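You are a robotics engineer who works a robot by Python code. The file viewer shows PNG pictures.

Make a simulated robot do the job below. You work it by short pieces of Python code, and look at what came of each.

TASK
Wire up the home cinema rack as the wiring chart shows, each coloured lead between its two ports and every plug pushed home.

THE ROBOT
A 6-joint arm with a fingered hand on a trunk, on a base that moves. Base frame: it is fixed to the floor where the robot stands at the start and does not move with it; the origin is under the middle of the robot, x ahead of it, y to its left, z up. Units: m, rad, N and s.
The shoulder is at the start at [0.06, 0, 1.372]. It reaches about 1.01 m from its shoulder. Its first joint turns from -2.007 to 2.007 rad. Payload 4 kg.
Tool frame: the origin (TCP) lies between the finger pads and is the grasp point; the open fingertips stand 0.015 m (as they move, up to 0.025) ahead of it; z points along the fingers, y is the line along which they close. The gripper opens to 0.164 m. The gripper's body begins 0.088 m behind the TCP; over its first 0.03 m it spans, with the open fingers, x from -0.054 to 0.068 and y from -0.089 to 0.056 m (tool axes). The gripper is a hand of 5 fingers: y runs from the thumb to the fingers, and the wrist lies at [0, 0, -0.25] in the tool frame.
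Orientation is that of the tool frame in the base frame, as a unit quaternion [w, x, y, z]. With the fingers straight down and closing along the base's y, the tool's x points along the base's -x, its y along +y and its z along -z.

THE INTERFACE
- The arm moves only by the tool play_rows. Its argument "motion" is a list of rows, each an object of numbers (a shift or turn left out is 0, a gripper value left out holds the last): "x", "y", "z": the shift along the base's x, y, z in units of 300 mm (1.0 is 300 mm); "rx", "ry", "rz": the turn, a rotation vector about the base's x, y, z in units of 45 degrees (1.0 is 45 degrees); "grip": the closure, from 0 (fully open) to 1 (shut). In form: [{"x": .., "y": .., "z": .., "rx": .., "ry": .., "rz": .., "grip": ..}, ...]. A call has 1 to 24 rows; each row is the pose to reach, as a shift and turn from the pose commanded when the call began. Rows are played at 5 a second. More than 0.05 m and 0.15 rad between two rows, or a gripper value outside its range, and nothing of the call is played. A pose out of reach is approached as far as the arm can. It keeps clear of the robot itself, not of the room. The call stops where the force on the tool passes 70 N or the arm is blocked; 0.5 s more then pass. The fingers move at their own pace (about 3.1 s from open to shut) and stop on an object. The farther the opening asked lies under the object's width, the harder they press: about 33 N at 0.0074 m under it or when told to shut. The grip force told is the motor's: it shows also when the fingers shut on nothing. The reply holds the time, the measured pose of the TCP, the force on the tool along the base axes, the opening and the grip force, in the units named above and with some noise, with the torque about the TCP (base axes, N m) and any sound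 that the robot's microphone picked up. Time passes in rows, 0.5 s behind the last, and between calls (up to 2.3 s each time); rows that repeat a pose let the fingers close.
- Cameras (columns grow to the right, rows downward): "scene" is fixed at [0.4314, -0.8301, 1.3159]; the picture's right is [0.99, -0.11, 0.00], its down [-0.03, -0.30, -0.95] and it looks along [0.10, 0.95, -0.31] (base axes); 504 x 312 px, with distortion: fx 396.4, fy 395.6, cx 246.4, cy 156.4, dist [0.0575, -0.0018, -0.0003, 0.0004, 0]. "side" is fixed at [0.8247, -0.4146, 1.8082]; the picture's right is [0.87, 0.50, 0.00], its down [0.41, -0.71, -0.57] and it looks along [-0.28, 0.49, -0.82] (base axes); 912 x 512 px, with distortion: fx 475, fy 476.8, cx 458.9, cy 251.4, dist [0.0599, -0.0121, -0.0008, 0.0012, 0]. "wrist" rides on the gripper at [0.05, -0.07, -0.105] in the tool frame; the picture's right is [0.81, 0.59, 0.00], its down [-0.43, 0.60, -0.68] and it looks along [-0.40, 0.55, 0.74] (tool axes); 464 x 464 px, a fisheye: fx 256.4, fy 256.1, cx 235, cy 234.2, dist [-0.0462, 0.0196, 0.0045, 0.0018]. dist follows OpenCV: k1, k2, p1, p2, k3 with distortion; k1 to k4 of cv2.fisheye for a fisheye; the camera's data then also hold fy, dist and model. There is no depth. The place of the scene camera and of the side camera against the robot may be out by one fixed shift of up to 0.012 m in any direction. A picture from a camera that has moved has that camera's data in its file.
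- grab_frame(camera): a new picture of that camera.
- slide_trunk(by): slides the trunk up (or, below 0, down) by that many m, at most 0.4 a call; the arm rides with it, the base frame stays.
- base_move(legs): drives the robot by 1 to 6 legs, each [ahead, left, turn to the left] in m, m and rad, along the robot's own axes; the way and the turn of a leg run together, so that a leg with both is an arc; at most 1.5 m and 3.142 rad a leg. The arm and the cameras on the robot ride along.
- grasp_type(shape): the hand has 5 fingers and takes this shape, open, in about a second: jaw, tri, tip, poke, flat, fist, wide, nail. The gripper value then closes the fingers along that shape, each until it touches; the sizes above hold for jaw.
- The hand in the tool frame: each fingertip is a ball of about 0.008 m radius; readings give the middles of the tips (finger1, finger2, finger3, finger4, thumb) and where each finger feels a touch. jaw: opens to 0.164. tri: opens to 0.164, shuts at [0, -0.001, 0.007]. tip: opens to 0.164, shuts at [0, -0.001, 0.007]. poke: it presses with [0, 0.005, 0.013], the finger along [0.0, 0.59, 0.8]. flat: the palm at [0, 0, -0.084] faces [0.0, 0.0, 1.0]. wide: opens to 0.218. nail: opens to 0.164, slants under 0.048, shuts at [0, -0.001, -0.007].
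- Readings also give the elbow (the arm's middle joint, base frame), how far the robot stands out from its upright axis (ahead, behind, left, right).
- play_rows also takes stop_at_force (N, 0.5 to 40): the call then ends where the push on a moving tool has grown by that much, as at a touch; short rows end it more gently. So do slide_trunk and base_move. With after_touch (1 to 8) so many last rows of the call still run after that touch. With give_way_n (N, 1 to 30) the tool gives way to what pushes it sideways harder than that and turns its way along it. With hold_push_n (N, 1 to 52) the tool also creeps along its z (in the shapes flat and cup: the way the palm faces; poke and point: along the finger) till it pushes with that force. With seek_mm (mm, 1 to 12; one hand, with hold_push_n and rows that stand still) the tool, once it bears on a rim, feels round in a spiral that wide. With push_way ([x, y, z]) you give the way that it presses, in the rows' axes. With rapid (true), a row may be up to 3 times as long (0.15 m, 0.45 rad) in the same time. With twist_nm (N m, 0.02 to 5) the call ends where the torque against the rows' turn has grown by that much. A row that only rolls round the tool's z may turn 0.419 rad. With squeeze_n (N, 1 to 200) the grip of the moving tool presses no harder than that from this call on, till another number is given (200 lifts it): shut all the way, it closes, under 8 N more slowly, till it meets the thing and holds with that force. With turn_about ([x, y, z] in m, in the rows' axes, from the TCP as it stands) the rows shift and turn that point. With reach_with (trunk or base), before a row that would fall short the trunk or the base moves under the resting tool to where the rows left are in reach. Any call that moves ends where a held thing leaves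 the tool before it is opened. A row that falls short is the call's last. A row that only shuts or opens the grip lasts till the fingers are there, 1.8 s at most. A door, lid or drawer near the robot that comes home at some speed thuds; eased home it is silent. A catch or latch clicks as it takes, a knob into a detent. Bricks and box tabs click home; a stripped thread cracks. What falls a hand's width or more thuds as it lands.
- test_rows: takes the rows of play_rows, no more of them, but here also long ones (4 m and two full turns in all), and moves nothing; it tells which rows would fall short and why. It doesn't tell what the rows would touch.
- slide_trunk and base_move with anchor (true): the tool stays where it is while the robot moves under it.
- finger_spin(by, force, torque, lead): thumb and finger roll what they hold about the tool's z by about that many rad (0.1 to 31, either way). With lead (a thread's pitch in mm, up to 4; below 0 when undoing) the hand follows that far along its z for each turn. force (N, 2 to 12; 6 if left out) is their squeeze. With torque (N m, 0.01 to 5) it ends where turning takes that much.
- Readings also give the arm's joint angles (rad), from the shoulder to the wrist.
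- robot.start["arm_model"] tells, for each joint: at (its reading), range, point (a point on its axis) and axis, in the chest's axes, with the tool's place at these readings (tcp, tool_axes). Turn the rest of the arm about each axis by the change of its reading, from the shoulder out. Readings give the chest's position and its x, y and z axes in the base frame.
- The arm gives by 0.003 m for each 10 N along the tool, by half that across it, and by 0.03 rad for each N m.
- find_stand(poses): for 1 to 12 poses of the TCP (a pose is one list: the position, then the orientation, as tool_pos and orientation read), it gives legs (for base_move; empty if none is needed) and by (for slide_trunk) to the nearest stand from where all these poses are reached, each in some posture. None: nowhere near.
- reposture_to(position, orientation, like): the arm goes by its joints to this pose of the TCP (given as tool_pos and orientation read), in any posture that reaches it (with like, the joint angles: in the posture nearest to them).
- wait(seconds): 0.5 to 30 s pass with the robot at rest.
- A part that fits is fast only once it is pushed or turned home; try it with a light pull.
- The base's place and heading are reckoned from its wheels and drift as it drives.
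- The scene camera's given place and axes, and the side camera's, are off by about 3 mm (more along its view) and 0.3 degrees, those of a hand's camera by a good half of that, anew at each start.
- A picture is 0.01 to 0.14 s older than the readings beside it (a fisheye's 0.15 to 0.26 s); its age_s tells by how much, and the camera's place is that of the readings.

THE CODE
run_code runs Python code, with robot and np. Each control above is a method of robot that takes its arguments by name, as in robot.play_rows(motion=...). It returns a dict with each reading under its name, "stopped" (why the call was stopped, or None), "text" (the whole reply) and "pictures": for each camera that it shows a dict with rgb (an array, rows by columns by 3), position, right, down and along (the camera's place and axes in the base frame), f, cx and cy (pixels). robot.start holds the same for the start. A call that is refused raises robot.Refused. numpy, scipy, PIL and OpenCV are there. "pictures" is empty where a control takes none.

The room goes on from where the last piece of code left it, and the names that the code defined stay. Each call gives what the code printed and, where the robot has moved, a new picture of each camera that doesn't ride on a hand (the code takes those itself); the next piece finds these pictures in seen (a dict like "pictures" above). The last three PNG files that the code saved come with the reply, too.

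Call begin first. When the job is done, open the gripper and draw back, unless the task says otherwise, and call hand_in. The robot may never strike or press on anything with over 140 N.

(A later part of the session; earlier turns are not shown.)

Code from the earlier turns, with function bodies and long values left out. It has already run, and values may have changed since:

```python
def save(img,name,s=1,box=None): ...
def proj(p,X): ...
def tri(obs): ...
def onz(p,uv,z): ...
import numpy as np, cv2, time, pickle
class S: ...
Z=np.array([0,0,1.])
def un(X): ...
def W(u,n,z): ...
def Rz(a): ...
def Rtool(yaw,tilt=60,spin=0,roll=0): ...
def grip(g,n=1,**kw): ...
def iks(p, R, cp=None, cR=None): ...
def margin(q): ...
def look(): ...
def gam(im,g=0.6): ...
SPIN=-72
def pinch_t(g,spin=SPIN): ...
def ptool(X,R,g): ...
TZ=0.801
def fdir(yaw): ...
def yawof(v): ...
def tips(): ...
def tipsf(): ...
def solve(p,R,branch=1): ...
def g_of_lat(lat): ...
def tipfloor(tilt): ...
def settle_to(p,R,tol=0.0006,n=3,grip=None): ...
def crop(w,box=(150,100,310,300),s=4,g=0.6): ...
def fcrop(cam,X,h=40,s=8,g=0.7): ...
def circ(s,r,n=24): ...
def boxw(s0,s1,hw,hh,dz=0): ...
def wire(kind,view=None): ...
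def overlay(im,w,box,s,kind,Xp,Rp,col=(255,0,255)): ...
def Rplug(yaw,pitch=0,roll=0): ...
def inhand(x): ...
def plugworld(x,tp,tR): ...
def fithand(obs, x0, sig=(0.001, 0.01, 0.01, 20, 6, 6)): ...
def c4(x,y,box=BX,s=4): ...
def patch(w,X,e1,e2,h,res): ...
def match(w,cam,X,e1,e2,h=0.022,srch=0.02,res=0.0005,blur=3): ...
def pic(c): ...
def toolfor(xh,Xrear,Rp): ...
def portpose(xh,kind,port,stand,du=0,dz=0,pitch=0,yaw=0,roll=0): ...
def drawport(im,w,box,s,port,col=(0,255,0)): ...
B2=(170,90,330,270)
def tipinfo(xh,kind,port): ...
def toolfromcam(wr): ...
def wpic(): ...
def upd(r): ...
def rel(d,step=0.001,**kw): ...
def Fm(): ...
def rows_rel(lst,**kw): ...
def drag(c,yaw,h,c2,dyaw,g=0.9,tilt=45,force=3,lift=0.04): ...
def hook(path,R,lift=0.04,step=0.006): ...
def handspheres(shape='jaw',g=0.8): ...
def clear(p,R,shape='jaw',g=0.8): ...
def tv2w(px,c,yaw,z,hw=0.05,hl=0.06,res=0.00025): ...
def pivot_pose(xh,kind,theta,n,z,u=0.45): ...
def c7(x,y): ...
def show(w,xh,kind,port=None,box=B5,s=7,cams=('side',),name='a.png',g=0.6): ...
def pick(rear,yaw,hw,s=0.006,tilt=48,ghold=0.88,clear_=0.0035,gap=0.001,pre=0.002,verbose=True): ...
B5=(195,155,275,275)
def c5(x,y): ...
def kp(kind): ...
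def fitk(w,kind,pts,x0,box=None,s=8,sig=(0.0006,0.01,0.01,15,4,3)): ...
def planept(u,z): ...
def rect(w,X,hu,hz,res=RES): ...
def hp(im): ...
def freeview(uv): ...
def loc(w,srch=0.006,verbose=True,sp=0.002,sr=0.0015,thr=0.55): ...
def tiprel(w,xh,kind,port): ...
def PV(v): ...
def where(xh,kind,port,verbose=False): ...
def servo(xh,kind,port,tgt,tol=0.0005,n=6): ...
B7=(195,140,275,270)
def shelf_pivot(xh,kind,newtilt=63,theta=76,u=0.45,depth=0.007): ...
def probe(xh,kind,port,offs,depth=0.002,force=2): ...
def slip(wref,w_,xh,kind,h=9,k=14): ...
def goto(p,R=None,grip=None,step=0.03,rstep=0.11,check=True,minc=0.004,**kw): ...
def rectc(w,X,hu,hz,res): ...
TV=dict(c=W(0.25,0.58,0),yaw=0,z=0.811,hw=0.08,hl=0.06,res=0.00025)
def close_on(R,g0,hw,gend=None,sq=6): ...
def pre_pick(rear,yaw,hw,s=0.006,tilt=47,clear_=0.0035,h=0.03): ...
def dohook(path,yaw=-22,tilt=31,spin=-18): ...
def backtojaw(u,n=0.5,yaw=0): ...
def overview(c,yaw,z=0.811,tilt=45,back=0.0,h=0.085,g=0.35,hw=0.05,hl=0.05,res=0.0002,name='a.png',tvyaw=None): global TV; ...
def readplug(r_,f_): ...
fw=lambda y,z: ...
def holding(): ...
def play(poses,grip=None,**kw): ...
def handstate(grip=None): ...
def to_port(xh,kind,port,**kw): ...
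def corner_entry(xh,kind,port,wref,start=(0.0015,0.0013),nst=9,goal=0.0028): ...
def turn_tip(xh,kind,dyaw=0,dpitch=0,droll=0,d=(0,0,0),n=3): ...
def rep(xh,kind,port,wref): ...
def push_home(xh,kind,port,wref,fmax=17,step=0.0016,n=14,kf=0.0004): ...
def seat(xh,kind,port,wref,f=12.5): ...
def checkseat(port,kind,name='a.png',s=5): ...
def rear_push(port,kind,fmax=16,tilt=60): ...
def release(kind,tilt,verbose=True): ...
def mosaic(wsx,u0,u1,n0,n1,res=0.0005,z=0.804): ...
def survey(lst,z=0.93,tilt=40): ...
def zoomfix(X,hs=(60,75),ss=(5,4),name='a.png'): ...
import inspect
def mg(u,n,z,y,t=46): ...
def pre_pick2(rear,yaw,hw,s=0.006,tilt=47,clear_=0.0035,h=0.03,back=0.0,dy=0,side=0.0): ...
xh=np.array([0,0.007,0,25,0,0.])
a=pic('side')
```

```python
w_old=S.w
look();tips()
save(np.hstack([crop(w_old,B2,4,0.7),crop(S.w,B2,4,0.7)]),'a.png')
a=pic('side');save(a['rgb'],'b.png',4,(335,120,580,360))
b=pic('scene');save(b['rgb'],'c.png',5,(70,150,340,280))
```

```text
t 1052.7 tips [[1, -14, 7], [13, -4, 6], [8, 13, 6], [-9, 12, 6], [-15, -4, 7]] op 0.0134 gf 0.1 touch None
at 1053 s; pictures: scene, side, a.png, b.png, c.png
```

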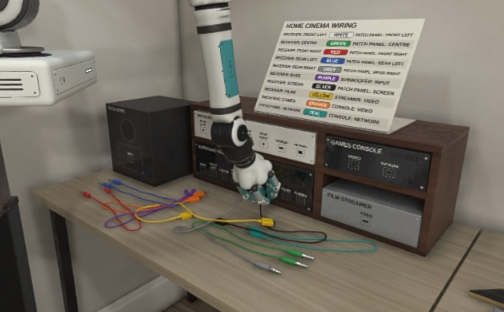

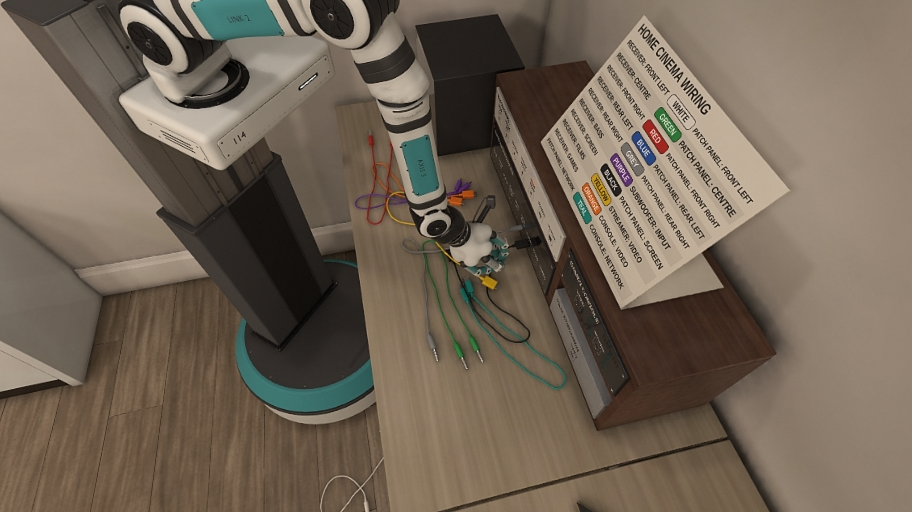

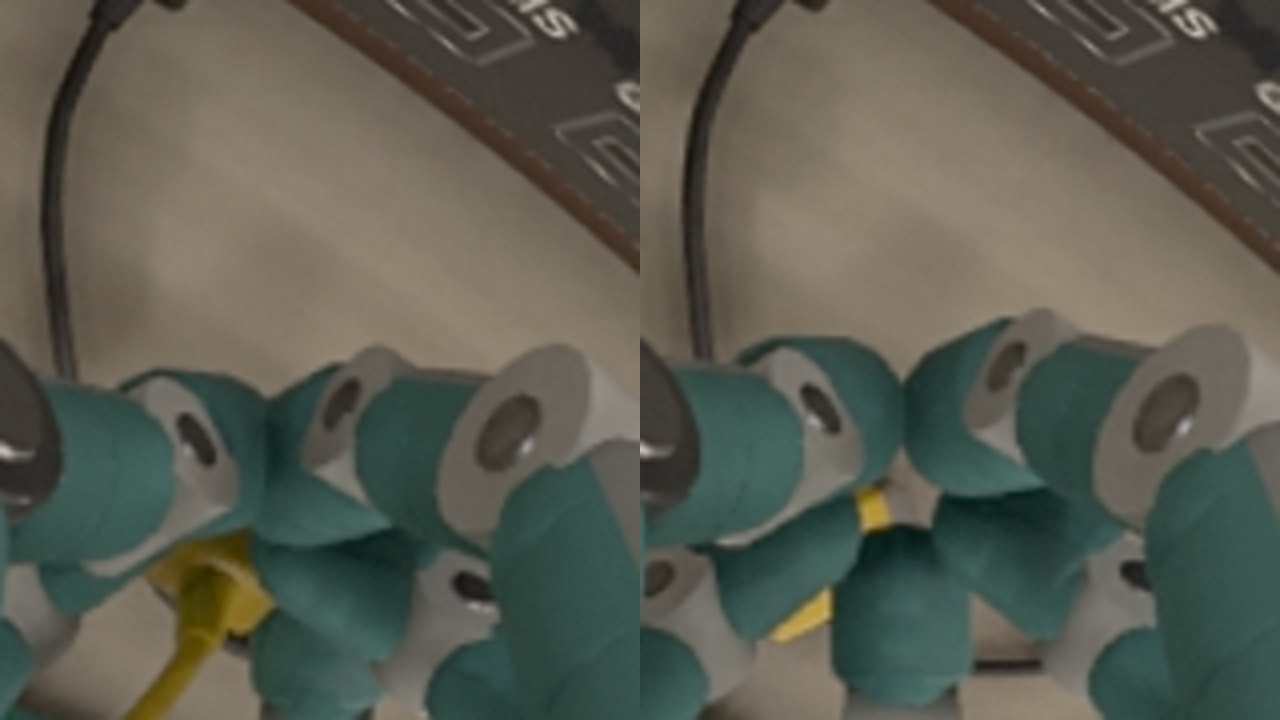

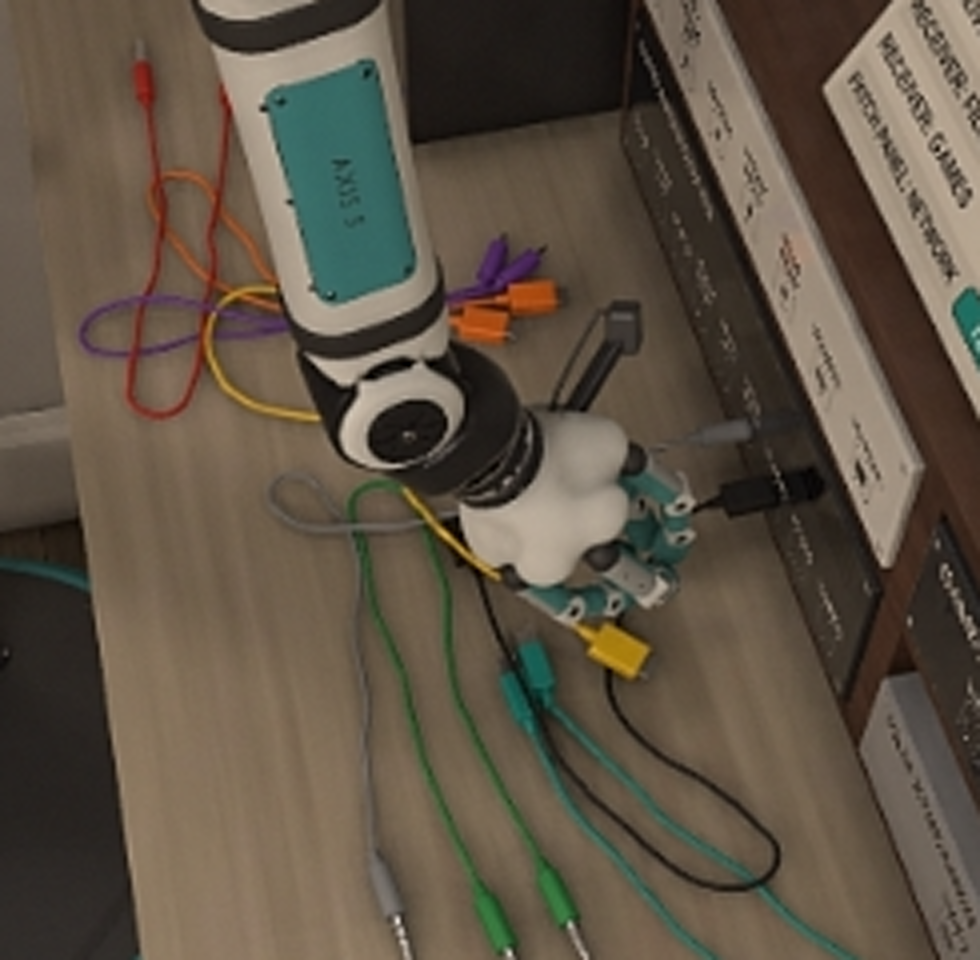

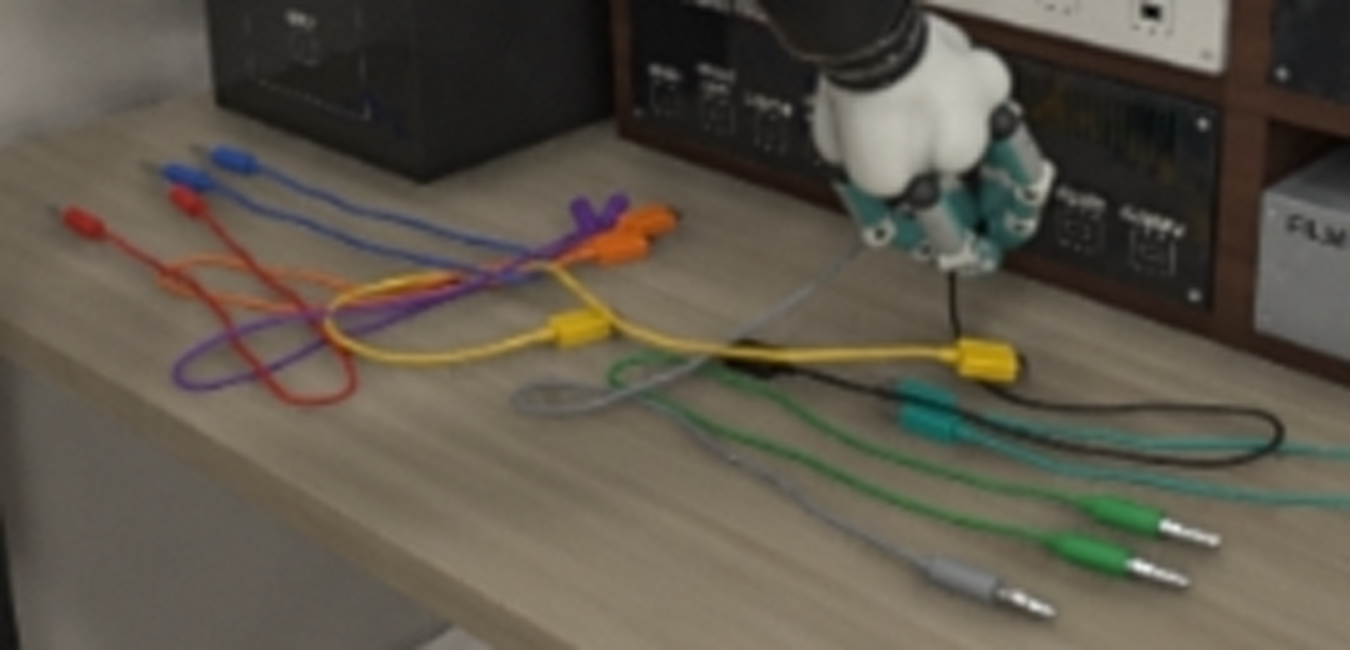

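```python
L=[k for k,v in globals().items() if isinstance(v,dict) and 'rgb' in v and 'tp' in v]
print([(k,np.round(un(globals()[k]['tp']),3).tolist()) for k in L])
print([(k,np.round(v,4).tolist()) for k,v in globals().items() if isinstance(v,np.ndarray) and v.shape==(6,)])
ims=[]
for k in L:
    im=crop(globals()[k],(180,150,290,280),3,0.6).copy();cv2.putText(im,k,(5,20),0,0.7,(255,255,0),2);ims.append(im)
while len(ims)%5: ims.append(np.zeros_like(ims[0]))
save(np.vstack([np.hstack(ims[i:i+5]) for i in range(0,len(ims),5)]),'a.png')
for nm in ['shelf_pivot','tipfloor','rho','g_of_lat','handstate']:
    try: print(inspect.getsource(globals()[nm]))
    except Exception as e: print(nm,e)
```

```text
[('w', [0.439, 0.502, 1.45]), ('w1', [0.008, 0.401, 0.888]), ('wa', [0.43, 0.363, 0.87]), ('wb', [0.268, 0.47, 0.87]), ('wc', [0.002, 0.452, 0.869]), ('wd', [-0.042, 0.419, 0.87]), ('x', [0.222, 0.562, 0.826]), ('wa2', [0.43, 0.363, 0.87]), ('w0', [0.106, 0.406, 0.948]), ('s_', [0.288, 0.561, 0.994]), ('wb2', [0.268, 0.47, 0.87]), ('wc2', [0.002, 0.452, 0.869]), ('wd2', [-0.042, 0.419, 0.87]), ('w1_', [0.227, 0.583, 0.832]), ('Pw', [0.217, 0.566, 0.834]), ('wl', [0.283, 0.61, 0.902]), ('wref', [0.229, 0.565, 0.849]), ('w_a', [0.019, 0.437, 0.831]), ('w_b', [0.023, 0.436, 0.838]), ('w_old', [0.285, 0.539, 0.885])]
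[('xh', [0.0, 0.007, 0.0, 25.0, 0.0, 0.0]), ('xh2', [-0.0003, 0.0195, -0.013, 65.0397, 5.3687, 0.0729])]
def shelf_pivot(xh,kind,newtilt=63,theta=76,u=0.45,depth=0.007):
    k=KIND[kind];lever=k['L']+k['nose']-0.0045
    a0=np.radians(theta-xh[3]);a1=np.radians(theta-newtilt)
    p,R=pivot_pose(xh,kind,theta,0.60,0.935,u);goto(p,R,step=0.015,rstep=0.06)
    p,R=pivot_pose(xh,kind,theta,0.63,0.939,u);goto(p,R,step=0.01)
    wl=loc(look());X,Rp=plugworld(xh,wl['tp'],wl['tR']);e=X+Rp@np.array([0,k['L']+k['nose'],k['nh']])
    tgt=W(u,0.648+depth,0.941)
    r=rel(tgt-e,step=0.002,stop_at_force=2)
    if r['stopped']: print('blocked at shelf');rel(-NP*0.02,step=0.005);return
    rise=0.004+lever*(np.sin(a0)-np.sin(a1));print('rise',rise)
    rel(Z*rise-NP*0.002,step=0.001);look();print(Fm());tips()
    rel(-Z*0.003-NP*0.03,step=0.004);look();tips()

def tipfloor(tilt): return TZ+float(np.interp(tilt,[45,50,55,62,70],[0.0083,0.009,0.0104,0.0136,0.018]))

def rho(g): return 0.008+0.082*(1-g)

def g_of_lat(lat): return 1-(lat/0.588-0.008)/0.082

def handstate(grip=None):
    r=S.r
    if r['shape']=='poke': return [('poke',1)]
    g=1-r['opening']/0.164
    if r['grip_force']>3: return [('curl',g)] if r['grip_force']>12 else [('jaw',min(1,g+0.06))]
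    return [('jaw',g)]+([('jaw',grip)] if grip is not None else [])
at 1053 s; pictures: a.png
```

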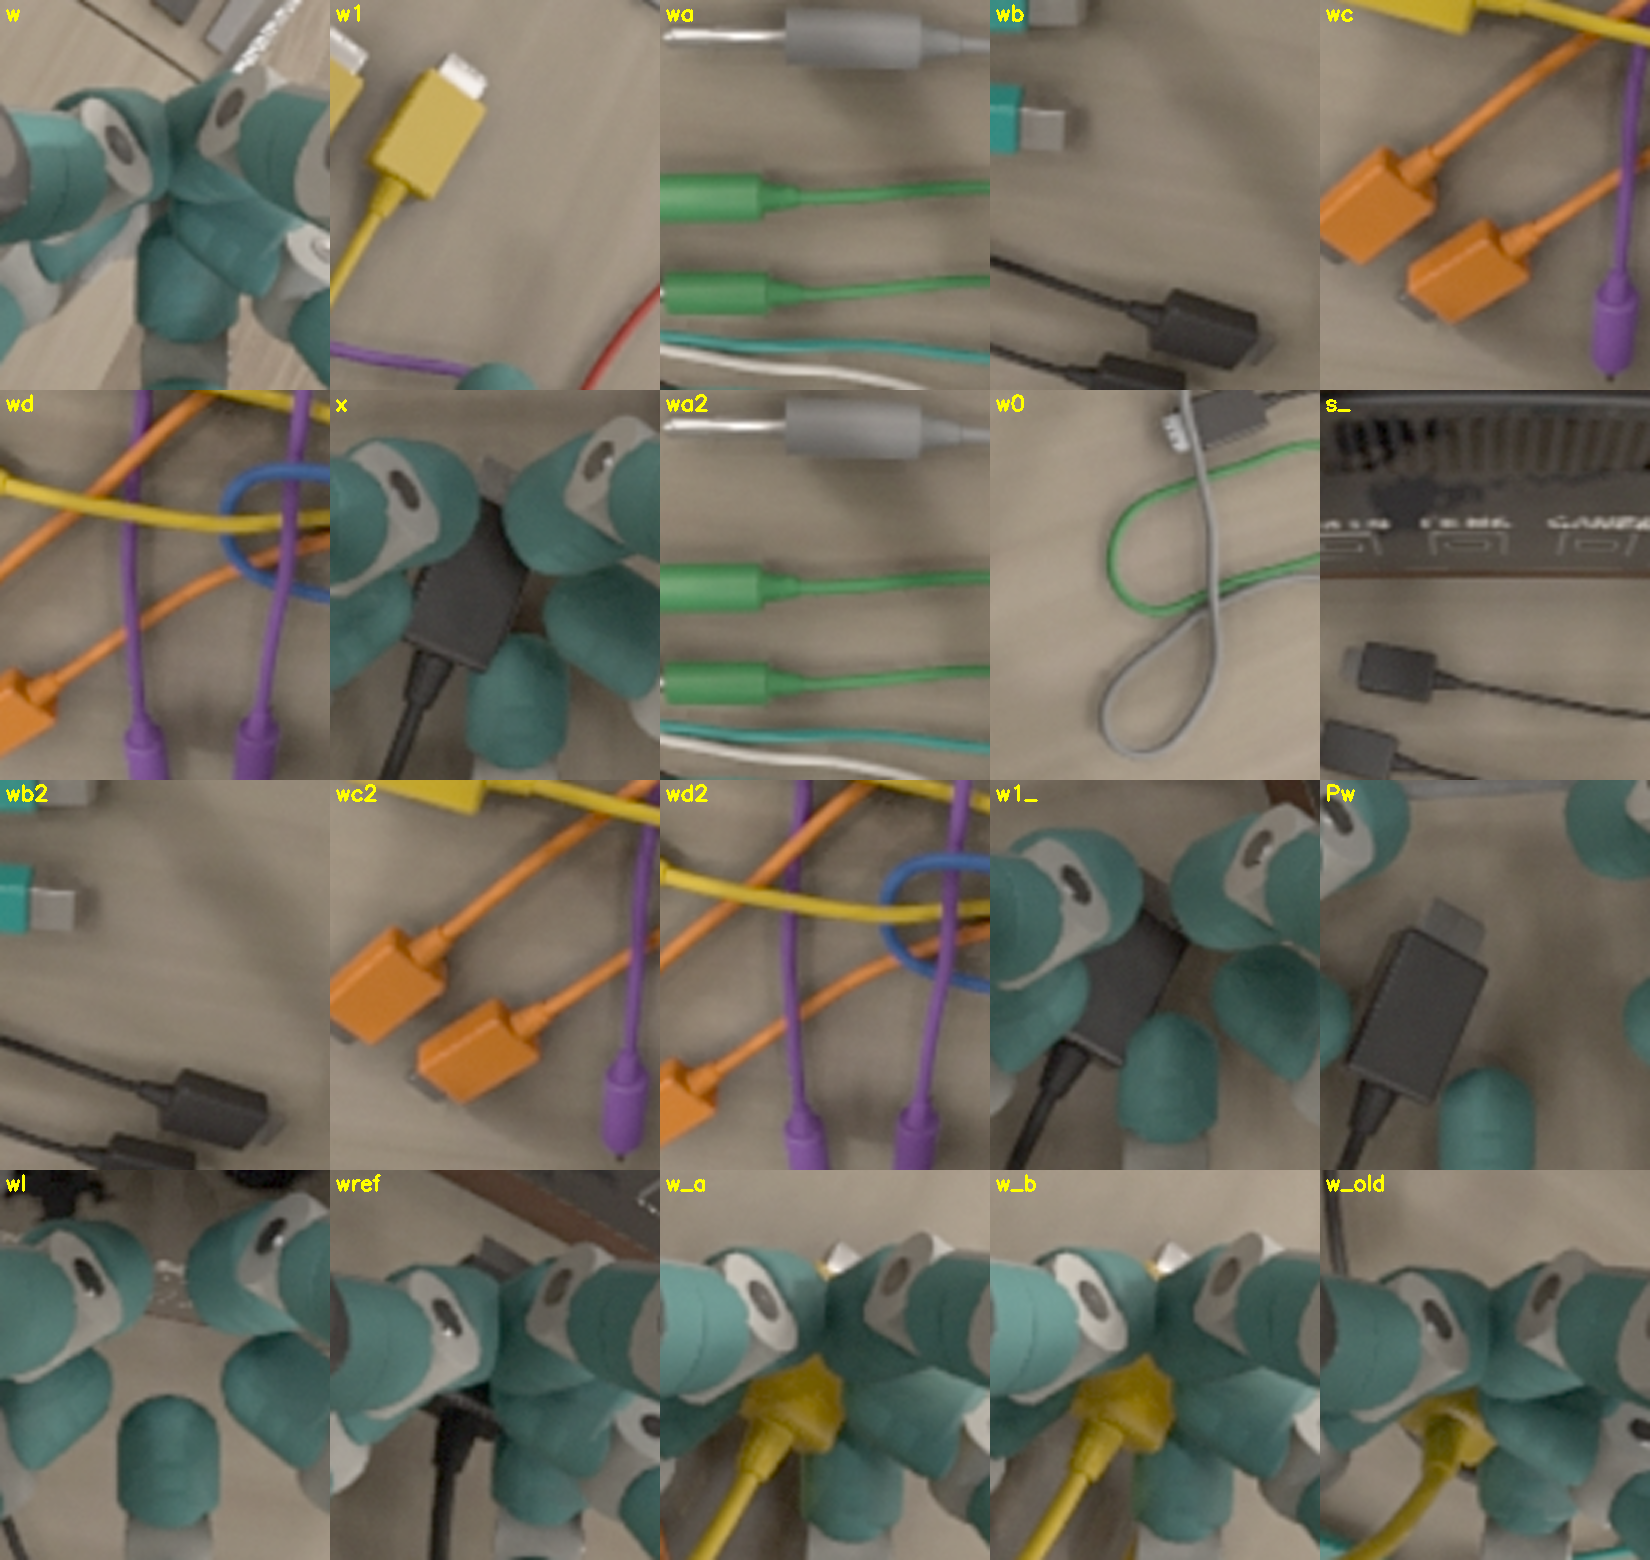

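```python
X_,R_p=plugworld(np.array([0,0.011,0,62,0,0.]),np.zeros(3),np.eye(3));Q=Rz(np.radians(SPIN));print(Q@X_,Q@R_p)
X_,R_p=plugworld(np.array([0.001,0.02,0.005,46,0,0.]),np.zeros(3),np.eye(3));print(Q@X_,Q@R_p)
a=pic('side');c=onz(a,np.array([490,283.]),0.811);print(un(c))
w1=overview(c,-55,hw=0.06,hl=0.06,res=0.00015)
save(gam(w1['rgb'],0.7),'b.png',2)
```

```text
[0.    0.011 0.   ] [[ 1.     -0.     -0.    ]
 [-0.     -0.4695 -0.8829]
 [ 0.      0.8829 -0.4695]]
[0.001 0.02  0.005] [[ 1.      0.      0.    ]
 [-0.     -0.6947 -0.7193]
 [ 0.      0.7193 -0.6947]]
[0.3028 0.5287 0.811 ]
at 1058 s; pictures: scene, side, a.png, b.png
```

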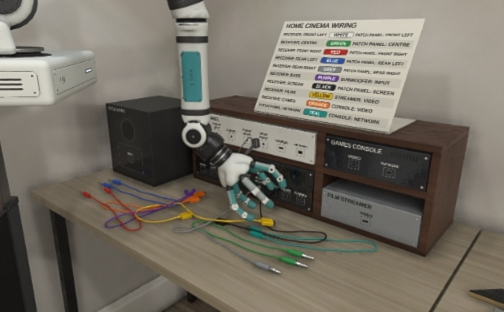

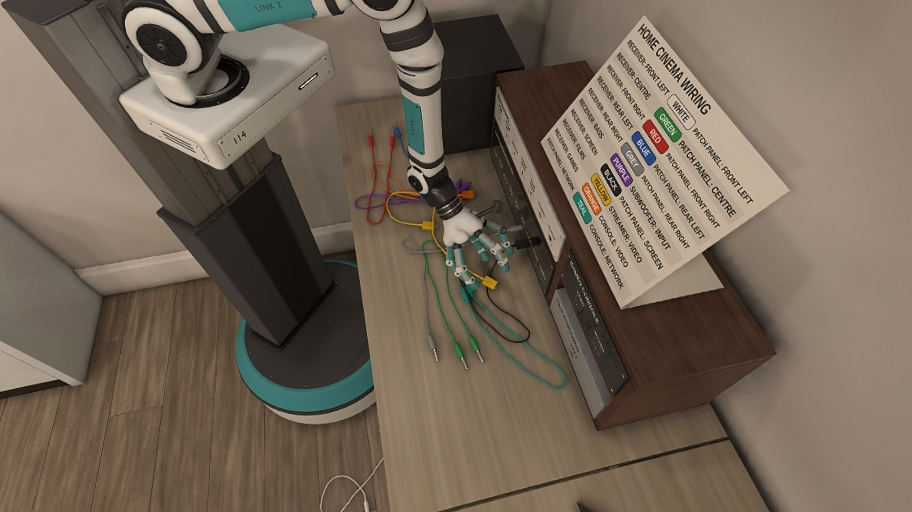

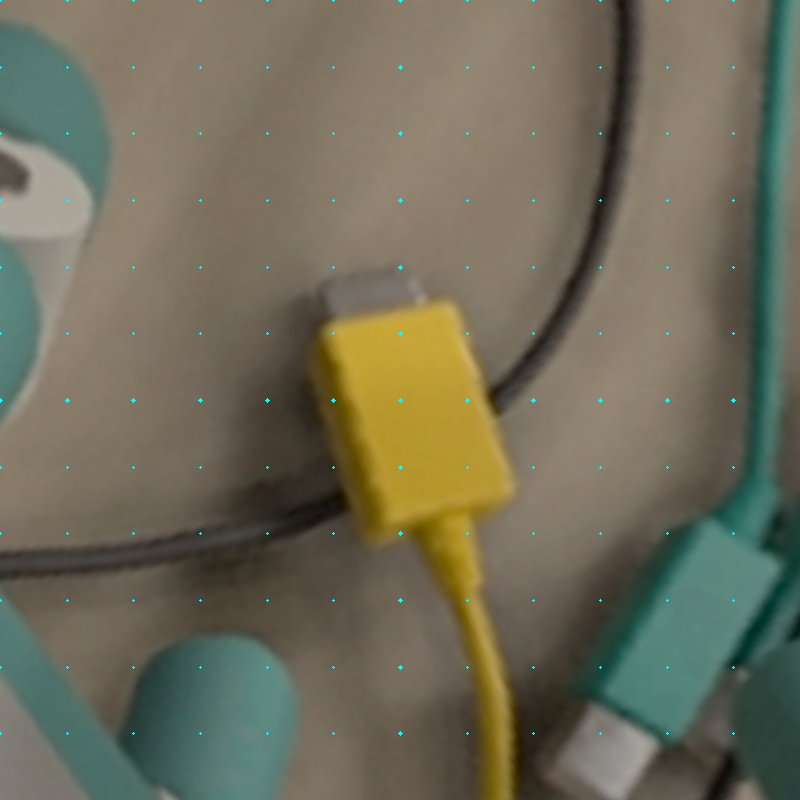

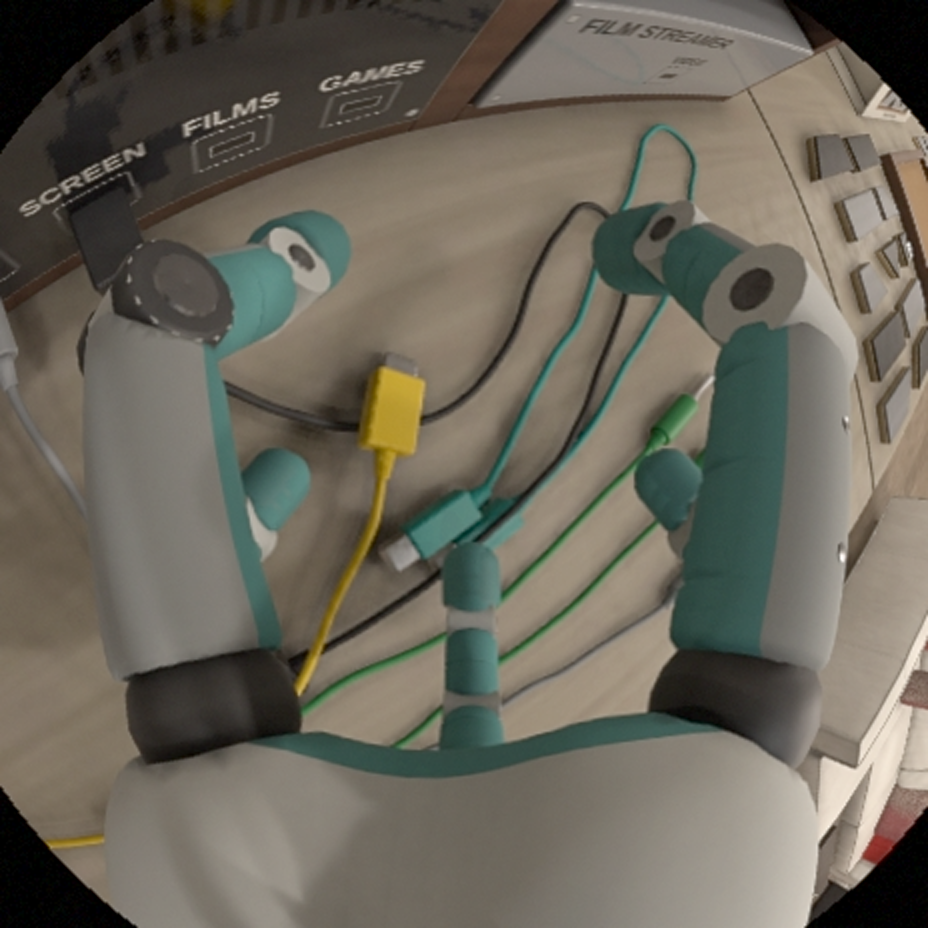

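```python
rear,yaw=readplug((450,507),(395,312));TV1=dict(TV)
R=Rtool(yaw,46,SPIN);g0=g_of_lat(0.0213);G=rear+fdir(yaw)*0.005;G[2]=tipfloor(46)
grip(g0,1,squeeze_n=6);grip(g0,1)
goto(ptool(G+Z*0.028,R,g0),R);w2=look()
def cc(w,X,h=28,s=10):
    c=np.round(proj(w,X)).astype(int);box=(c[0]-h,c[1]-int(h*1.5),c[0]+h,c[1]+int(h*1.5));return crop(w,box,s,0.7),box
i1,bx1=cc(w1,rear+fdir(yaw)*0.015);i2,bx2=cc(w2,rear+fdir(yaw)*0.015,h=28);save(np.hstack([i1,i2]),'a.png');print(bx1,bx2)
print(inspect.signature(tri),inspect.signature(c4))
```

```text
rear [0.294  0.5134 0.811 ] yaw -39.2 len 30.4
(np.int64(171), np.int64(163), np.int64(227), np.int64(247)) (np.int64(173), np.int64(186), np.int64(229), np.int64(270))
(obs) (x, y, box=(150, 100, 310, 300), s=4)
at 1061 s; pictures: scene, side, a.png
```

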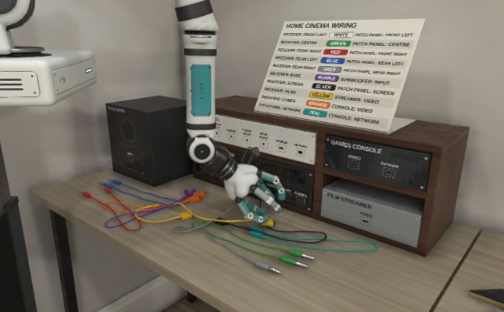

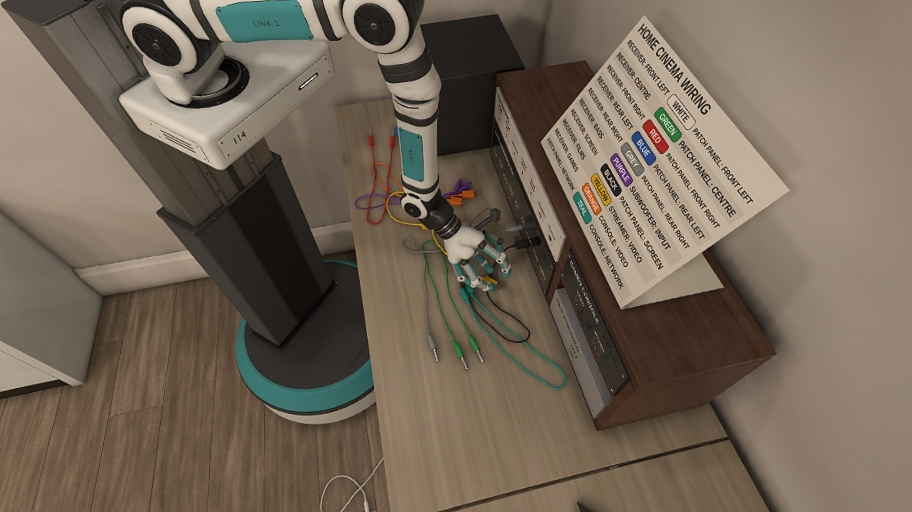

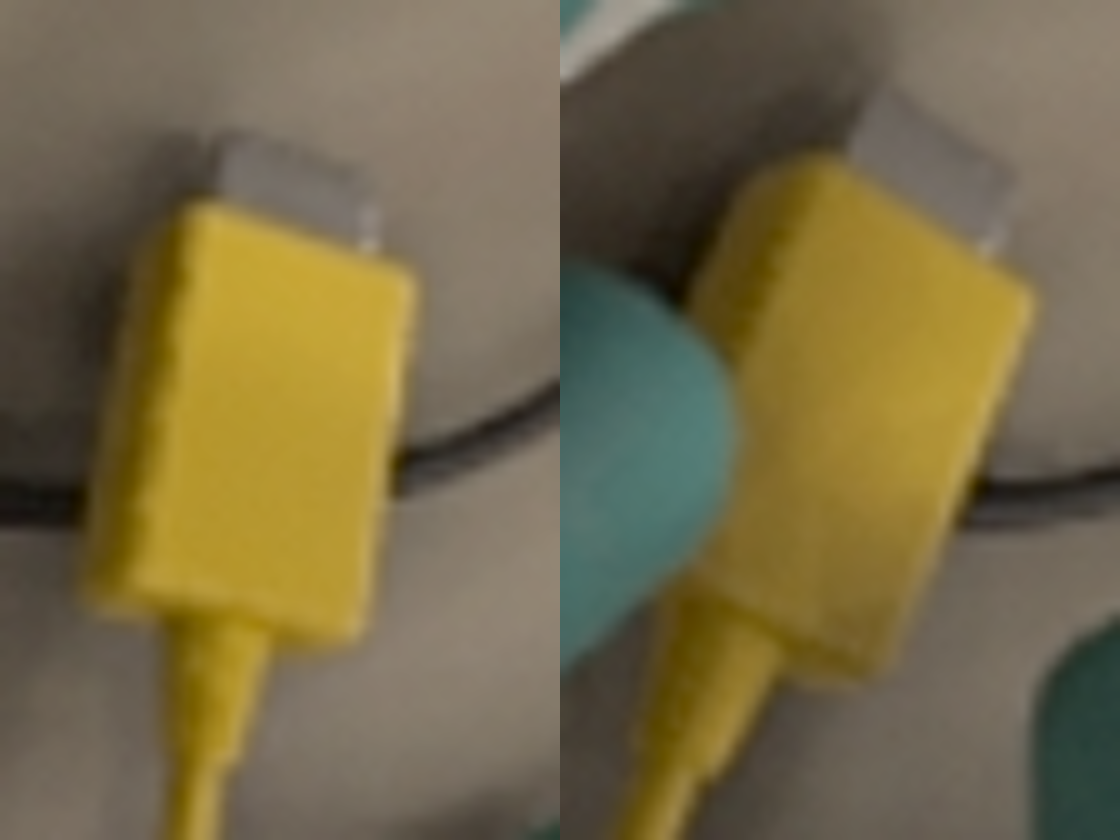

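```python
from scipy.optimize import least_squares
def fitworld(obs,X0,yaw0):
    def res(x):
        Rp=Rplug(x[3],x[4],x[5]);r=[]
        for w_,pt,px in obs: r+=list((proj(w_,x[:3]+Rp@np.array(pt))-np.array(px))/0.6)
        return np.r_[r,x[4]/15,x[5]/15]
    s=least_squares(res,np.r_[X0,yaw0,0,0],x_scale=[.001]*3+[1]*3);print('rms',np.sqrt(np.mean(s.fun**2)).round(2),un(s.x[:3]),s.x[3:].round(1));return s.x
K=kp('hdmi')
obs=[(w1,K[k],c4(*p,bx1,10)) for k,p in dict(bTL=(195,205),bTR=(415,270),rTL=(135,585),rTR=(362,630),nTL=(222,128),nTR=(378,180)).items()]
obs+=[(w2,K[k],c4(p[0]-560,p[1],bx2,10)) for k,p in dict(bTL=(825,155),bTR=(1035,297),rTR=(890,655),nTL=(885,85),nTR=(1022,180)).items()]
xw=fitworld(obs,rear,yaw)
```

```text
rms 1.06 [0.2922 0.5145 0.8121] [-39.8 -10.4   6.4]
at 1061 s; pictures: none, as the robot has not moved
```

```python
rear=xw[:3].copy();yaw=xw[3]
R,g0,e=pre_pick2(rear,yaw,0.0098,s=0.005,tilt=49,clear_=0.0035,back=0.007,h=0.025)
tips();save(crop(S.wpre,B2,5,0.7),'a.png')
```

```text
clr 0.0735 margin 0.48
touch err [ 1.5  0.5 10.8] True
 t 1066.2 tips [[0, -36, 8], [34, -11, 6], [21, 29, 6], [-21, 28, 7], [-34, -11, 7]] op 0.0551 gf 0.1 touch [None, None, [31, 49, -3], None, None]
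at 1066 s; pictures: scene, side, a.png
```

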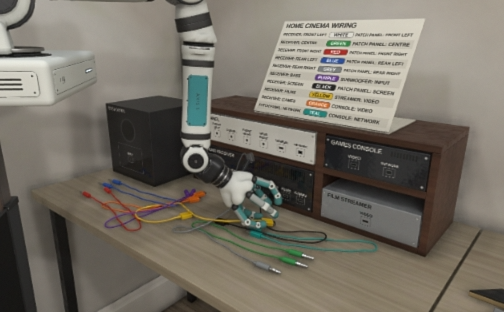

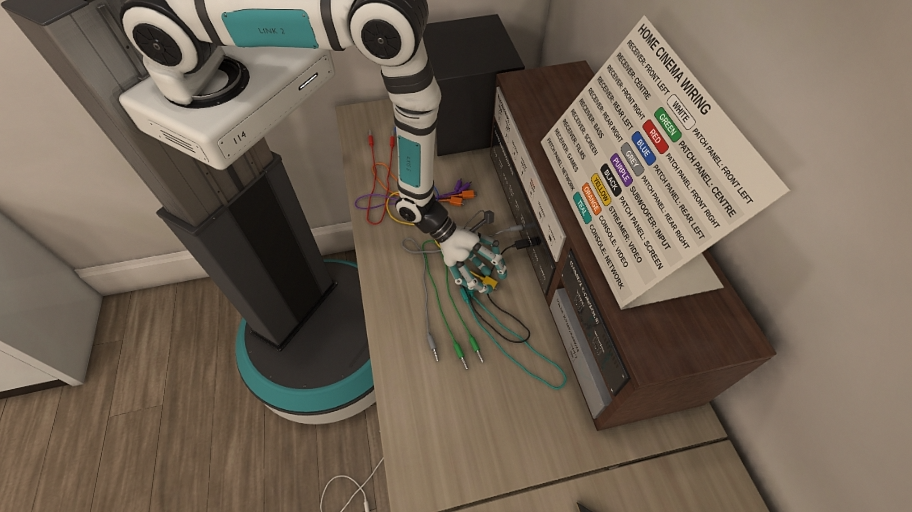

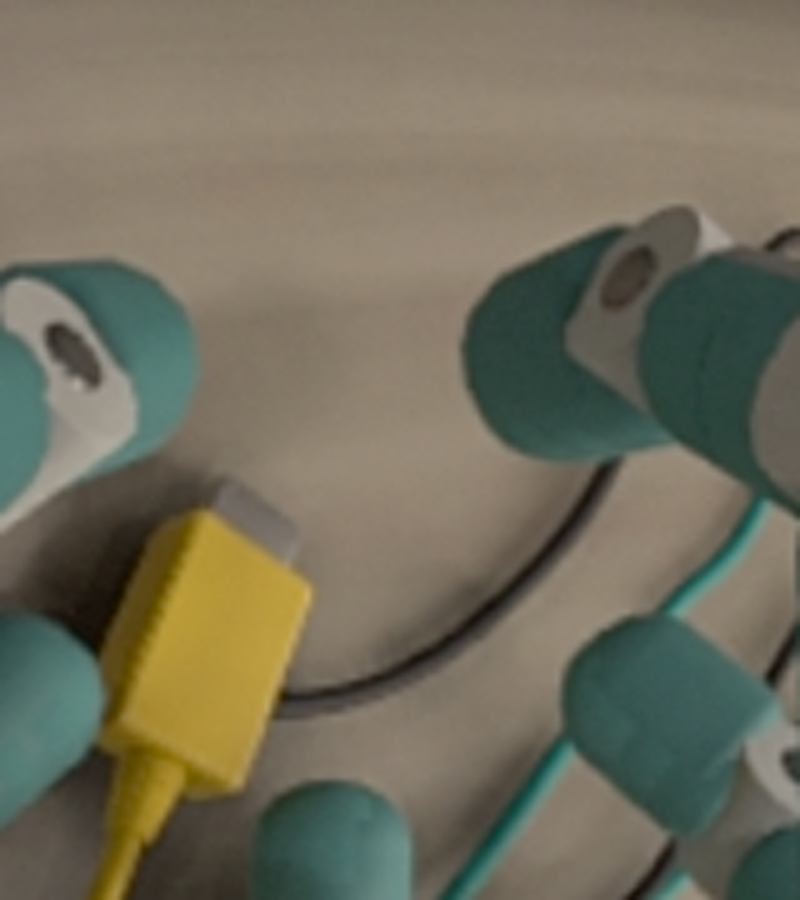

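```python
f=fdir(yaw);rt=np.cross(f,Z);G=rear+f*0.005;G[2]=tipfloor(49)
def perr(G,g0,f):
    look();e=S.p+S.R@pinch_t(g0)-G;print('err',np.round(np.array([e@np.cross(f,Z),e@f,e[2]])*1000,1),np.round(Fm(),1),end='');tips();return e
goto(ptool(G+Z*0.014,R,g0),R,step=0.004,minc=0.001);goto(ptool(G+Z*0.014+f*0.010,R,g0),R,step=0.004,minc=0.001)
r=goto(ptool(G+Z*0.002+f*0.010,R,g0),R,step=0.001,stop_at_force=1.5,check=False);e=perr(G,g0,f)
save(crop(S.w,B2,5,0.7),'a.png')
```

```text
err [-2.4  7.6  9.2] [0.1 0.3 0.6] t 1070.4 tips [[0, -36, 8], [34, -11, 6], [21, 29, 7], [-21, 28, 7], [-34, -11, 7]] op 0.0552 gf 0.1 touch [None, None, [34, 51, -11], None, None]
at 1070 s; pictures: scene, side, a.png
```

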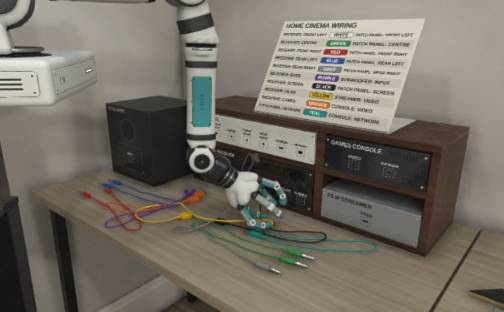

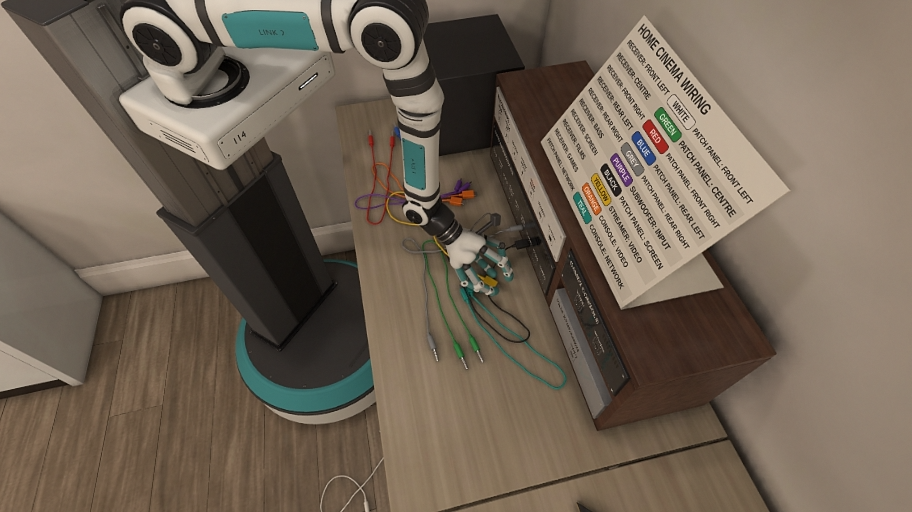

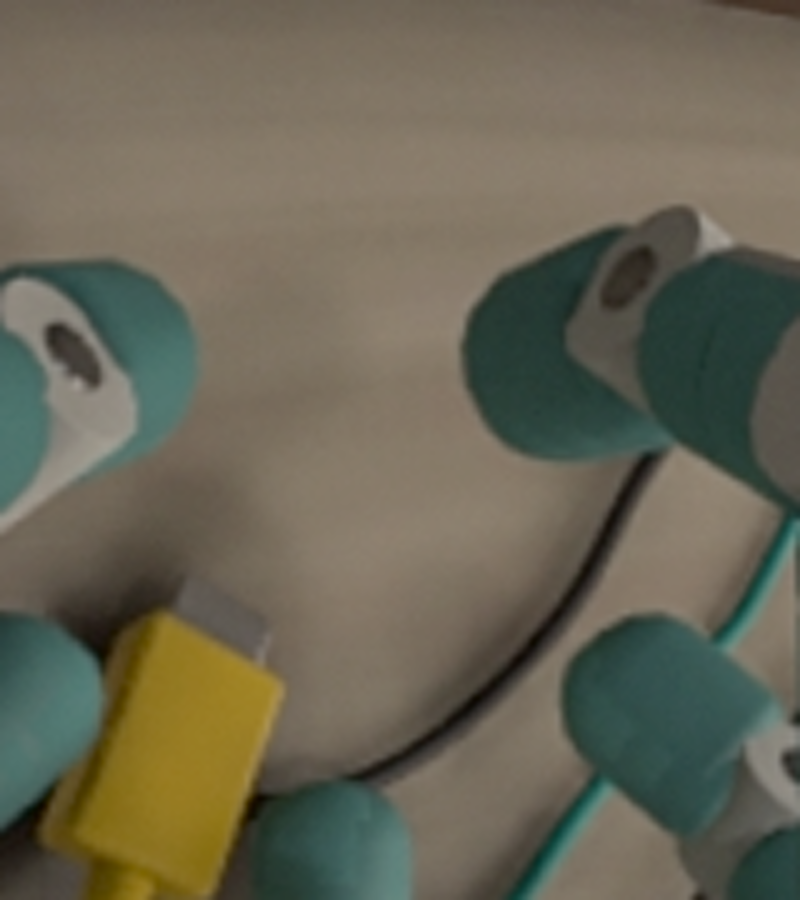

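```python
rel(Z*0.008,step=0.004)
R=Rtool(yaw+3,32,SPIN);G=rear+f*0.007;G[2]=TZ+0.0083
print(clear(ptool(G,R,g0),R,g=g0),margin(iks(ptool(G,R,g0),R)[1]))
goto(ptool(G+Z*0.016,R,g0),R,step=0.004,rstep=0.06,minc=0.001);e=perr(G,g0,f);e[2]=0
r=goto(ptool(G-Z*0.002,R,g0)-e*0.5,R,step=0.001,stop_at_force=1.5,check=False);e=perr(G,g0,f)
save(crop(S.w,B2,5,0.7),'a.png')
```

```text
{'rack': np.float64(0.0475), 'sub': np.float64(0.322), 'table': np.float64(0.0003), 'wall': np.float64(0.635)} 0.7906575266518416
err [ 2.4 -0.3 15.5] [ 0.1 -0.2 -0.2] t 1073.0 tips [[0, -36, 8], [34, -11, 6], [21, 30, 6], [-21, 28, 7], [-34, -11, 7]] op 0.0554 gf 0.2 touch None
err [0.  0.  4.4] [0.1 0.4 0.8] t 1076.9 tips [[0, -36, 8], [34, -11, 6], [21, 29, 6], [-21, 28, 7], [-34, -11, 7]] op 0.0553 gf 0.1 touch [None, None, [33, 48, -5], None, None]
at 1077 s; pictures: scene, side, a.png
```

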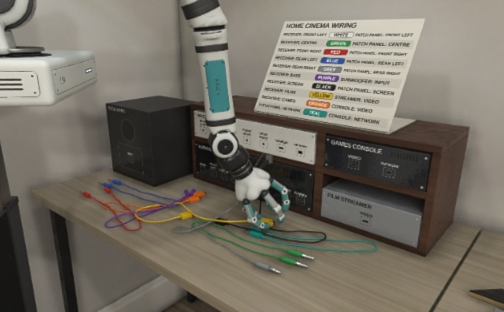

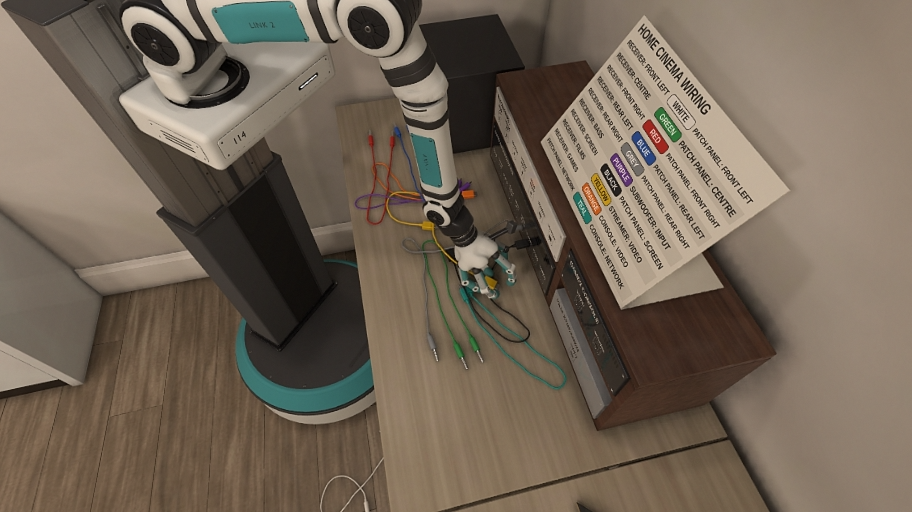

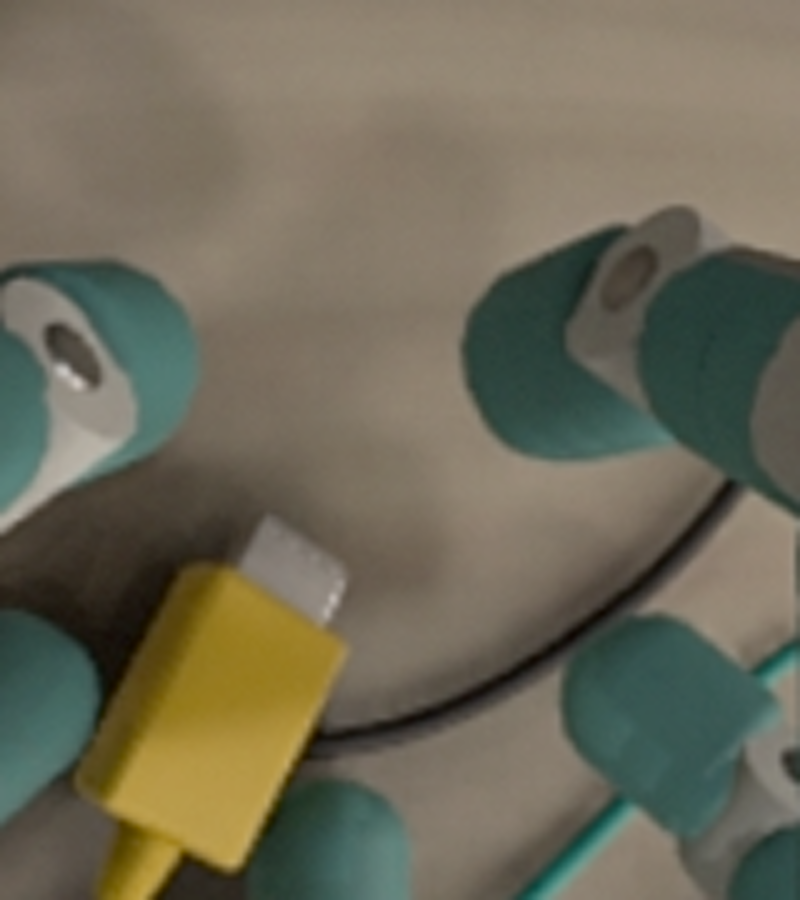

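```python
def close2(R,g0,hw,gend=0.9,sq=6,sink=0.0):
    gc=g_of_lat(hw+0.0063);gp=g0
    rows_rel([(Z*0.0003,g0)]*2,squeeze_n=sq)
    for g in np.linspace(g0,gc,4)[1:]:
        d=-R@(pinch_t(g)-pinch_t(gp))-Z*sink/3;gp=g;rows_rel([(d,g)]*3)
    look();tips();print(np.round(Fm(),1));S.wmid=S.w
    if gend:
        rows_rel([(-Z*0.001,gc+0.03)]*3+[(-Z*0.001,gend)]*3);look();tips();print(np.round(Fm(),1))
close2(R,g0,0.0098,sink=0.002);w_a=S.w
rel(Z*0.012+f*0.004,step=0.003);look();tips();w_b=S.w
save(np.hstack([crop(x_,B7,5,0.7) for x_ in (S.wmid,w_a,w_b)]),'a.png')
```

```text
t 1081.7 tips [[0, -27, 7], [26, -9, 6], [16, 23, 7], [-17, 22, 7], [-27, -9, 6]] op 0.0401 gf 0.0 touch [None, None, [10, 24, 7], [-11, 23, 7], None]
[0.2 1.2 2. ]
 t 1086.2 tips [[0, -10, 2], [12, -4, 3], [15, 13, 4], [-16, 10, 6], [-13, -4, 5]] op 0.0229 gf 6.0 touch [None, [9, -4, 10], [10, 13, 4], [-11, 11, 6], None]
[0.2 0.2 0. ]
 t 1088.0 tips [[0, -10, 2], [12, -4, 3], [15, 13, 4], [-16, 10, 6], [-13, -4, 5]] op 0.0229 gf 6.1 touch [None, [9, -3, 10], [10, 13, 5], [-12, 11, 6], None]
at 1088 s; pictures: scene, side, a.png
```

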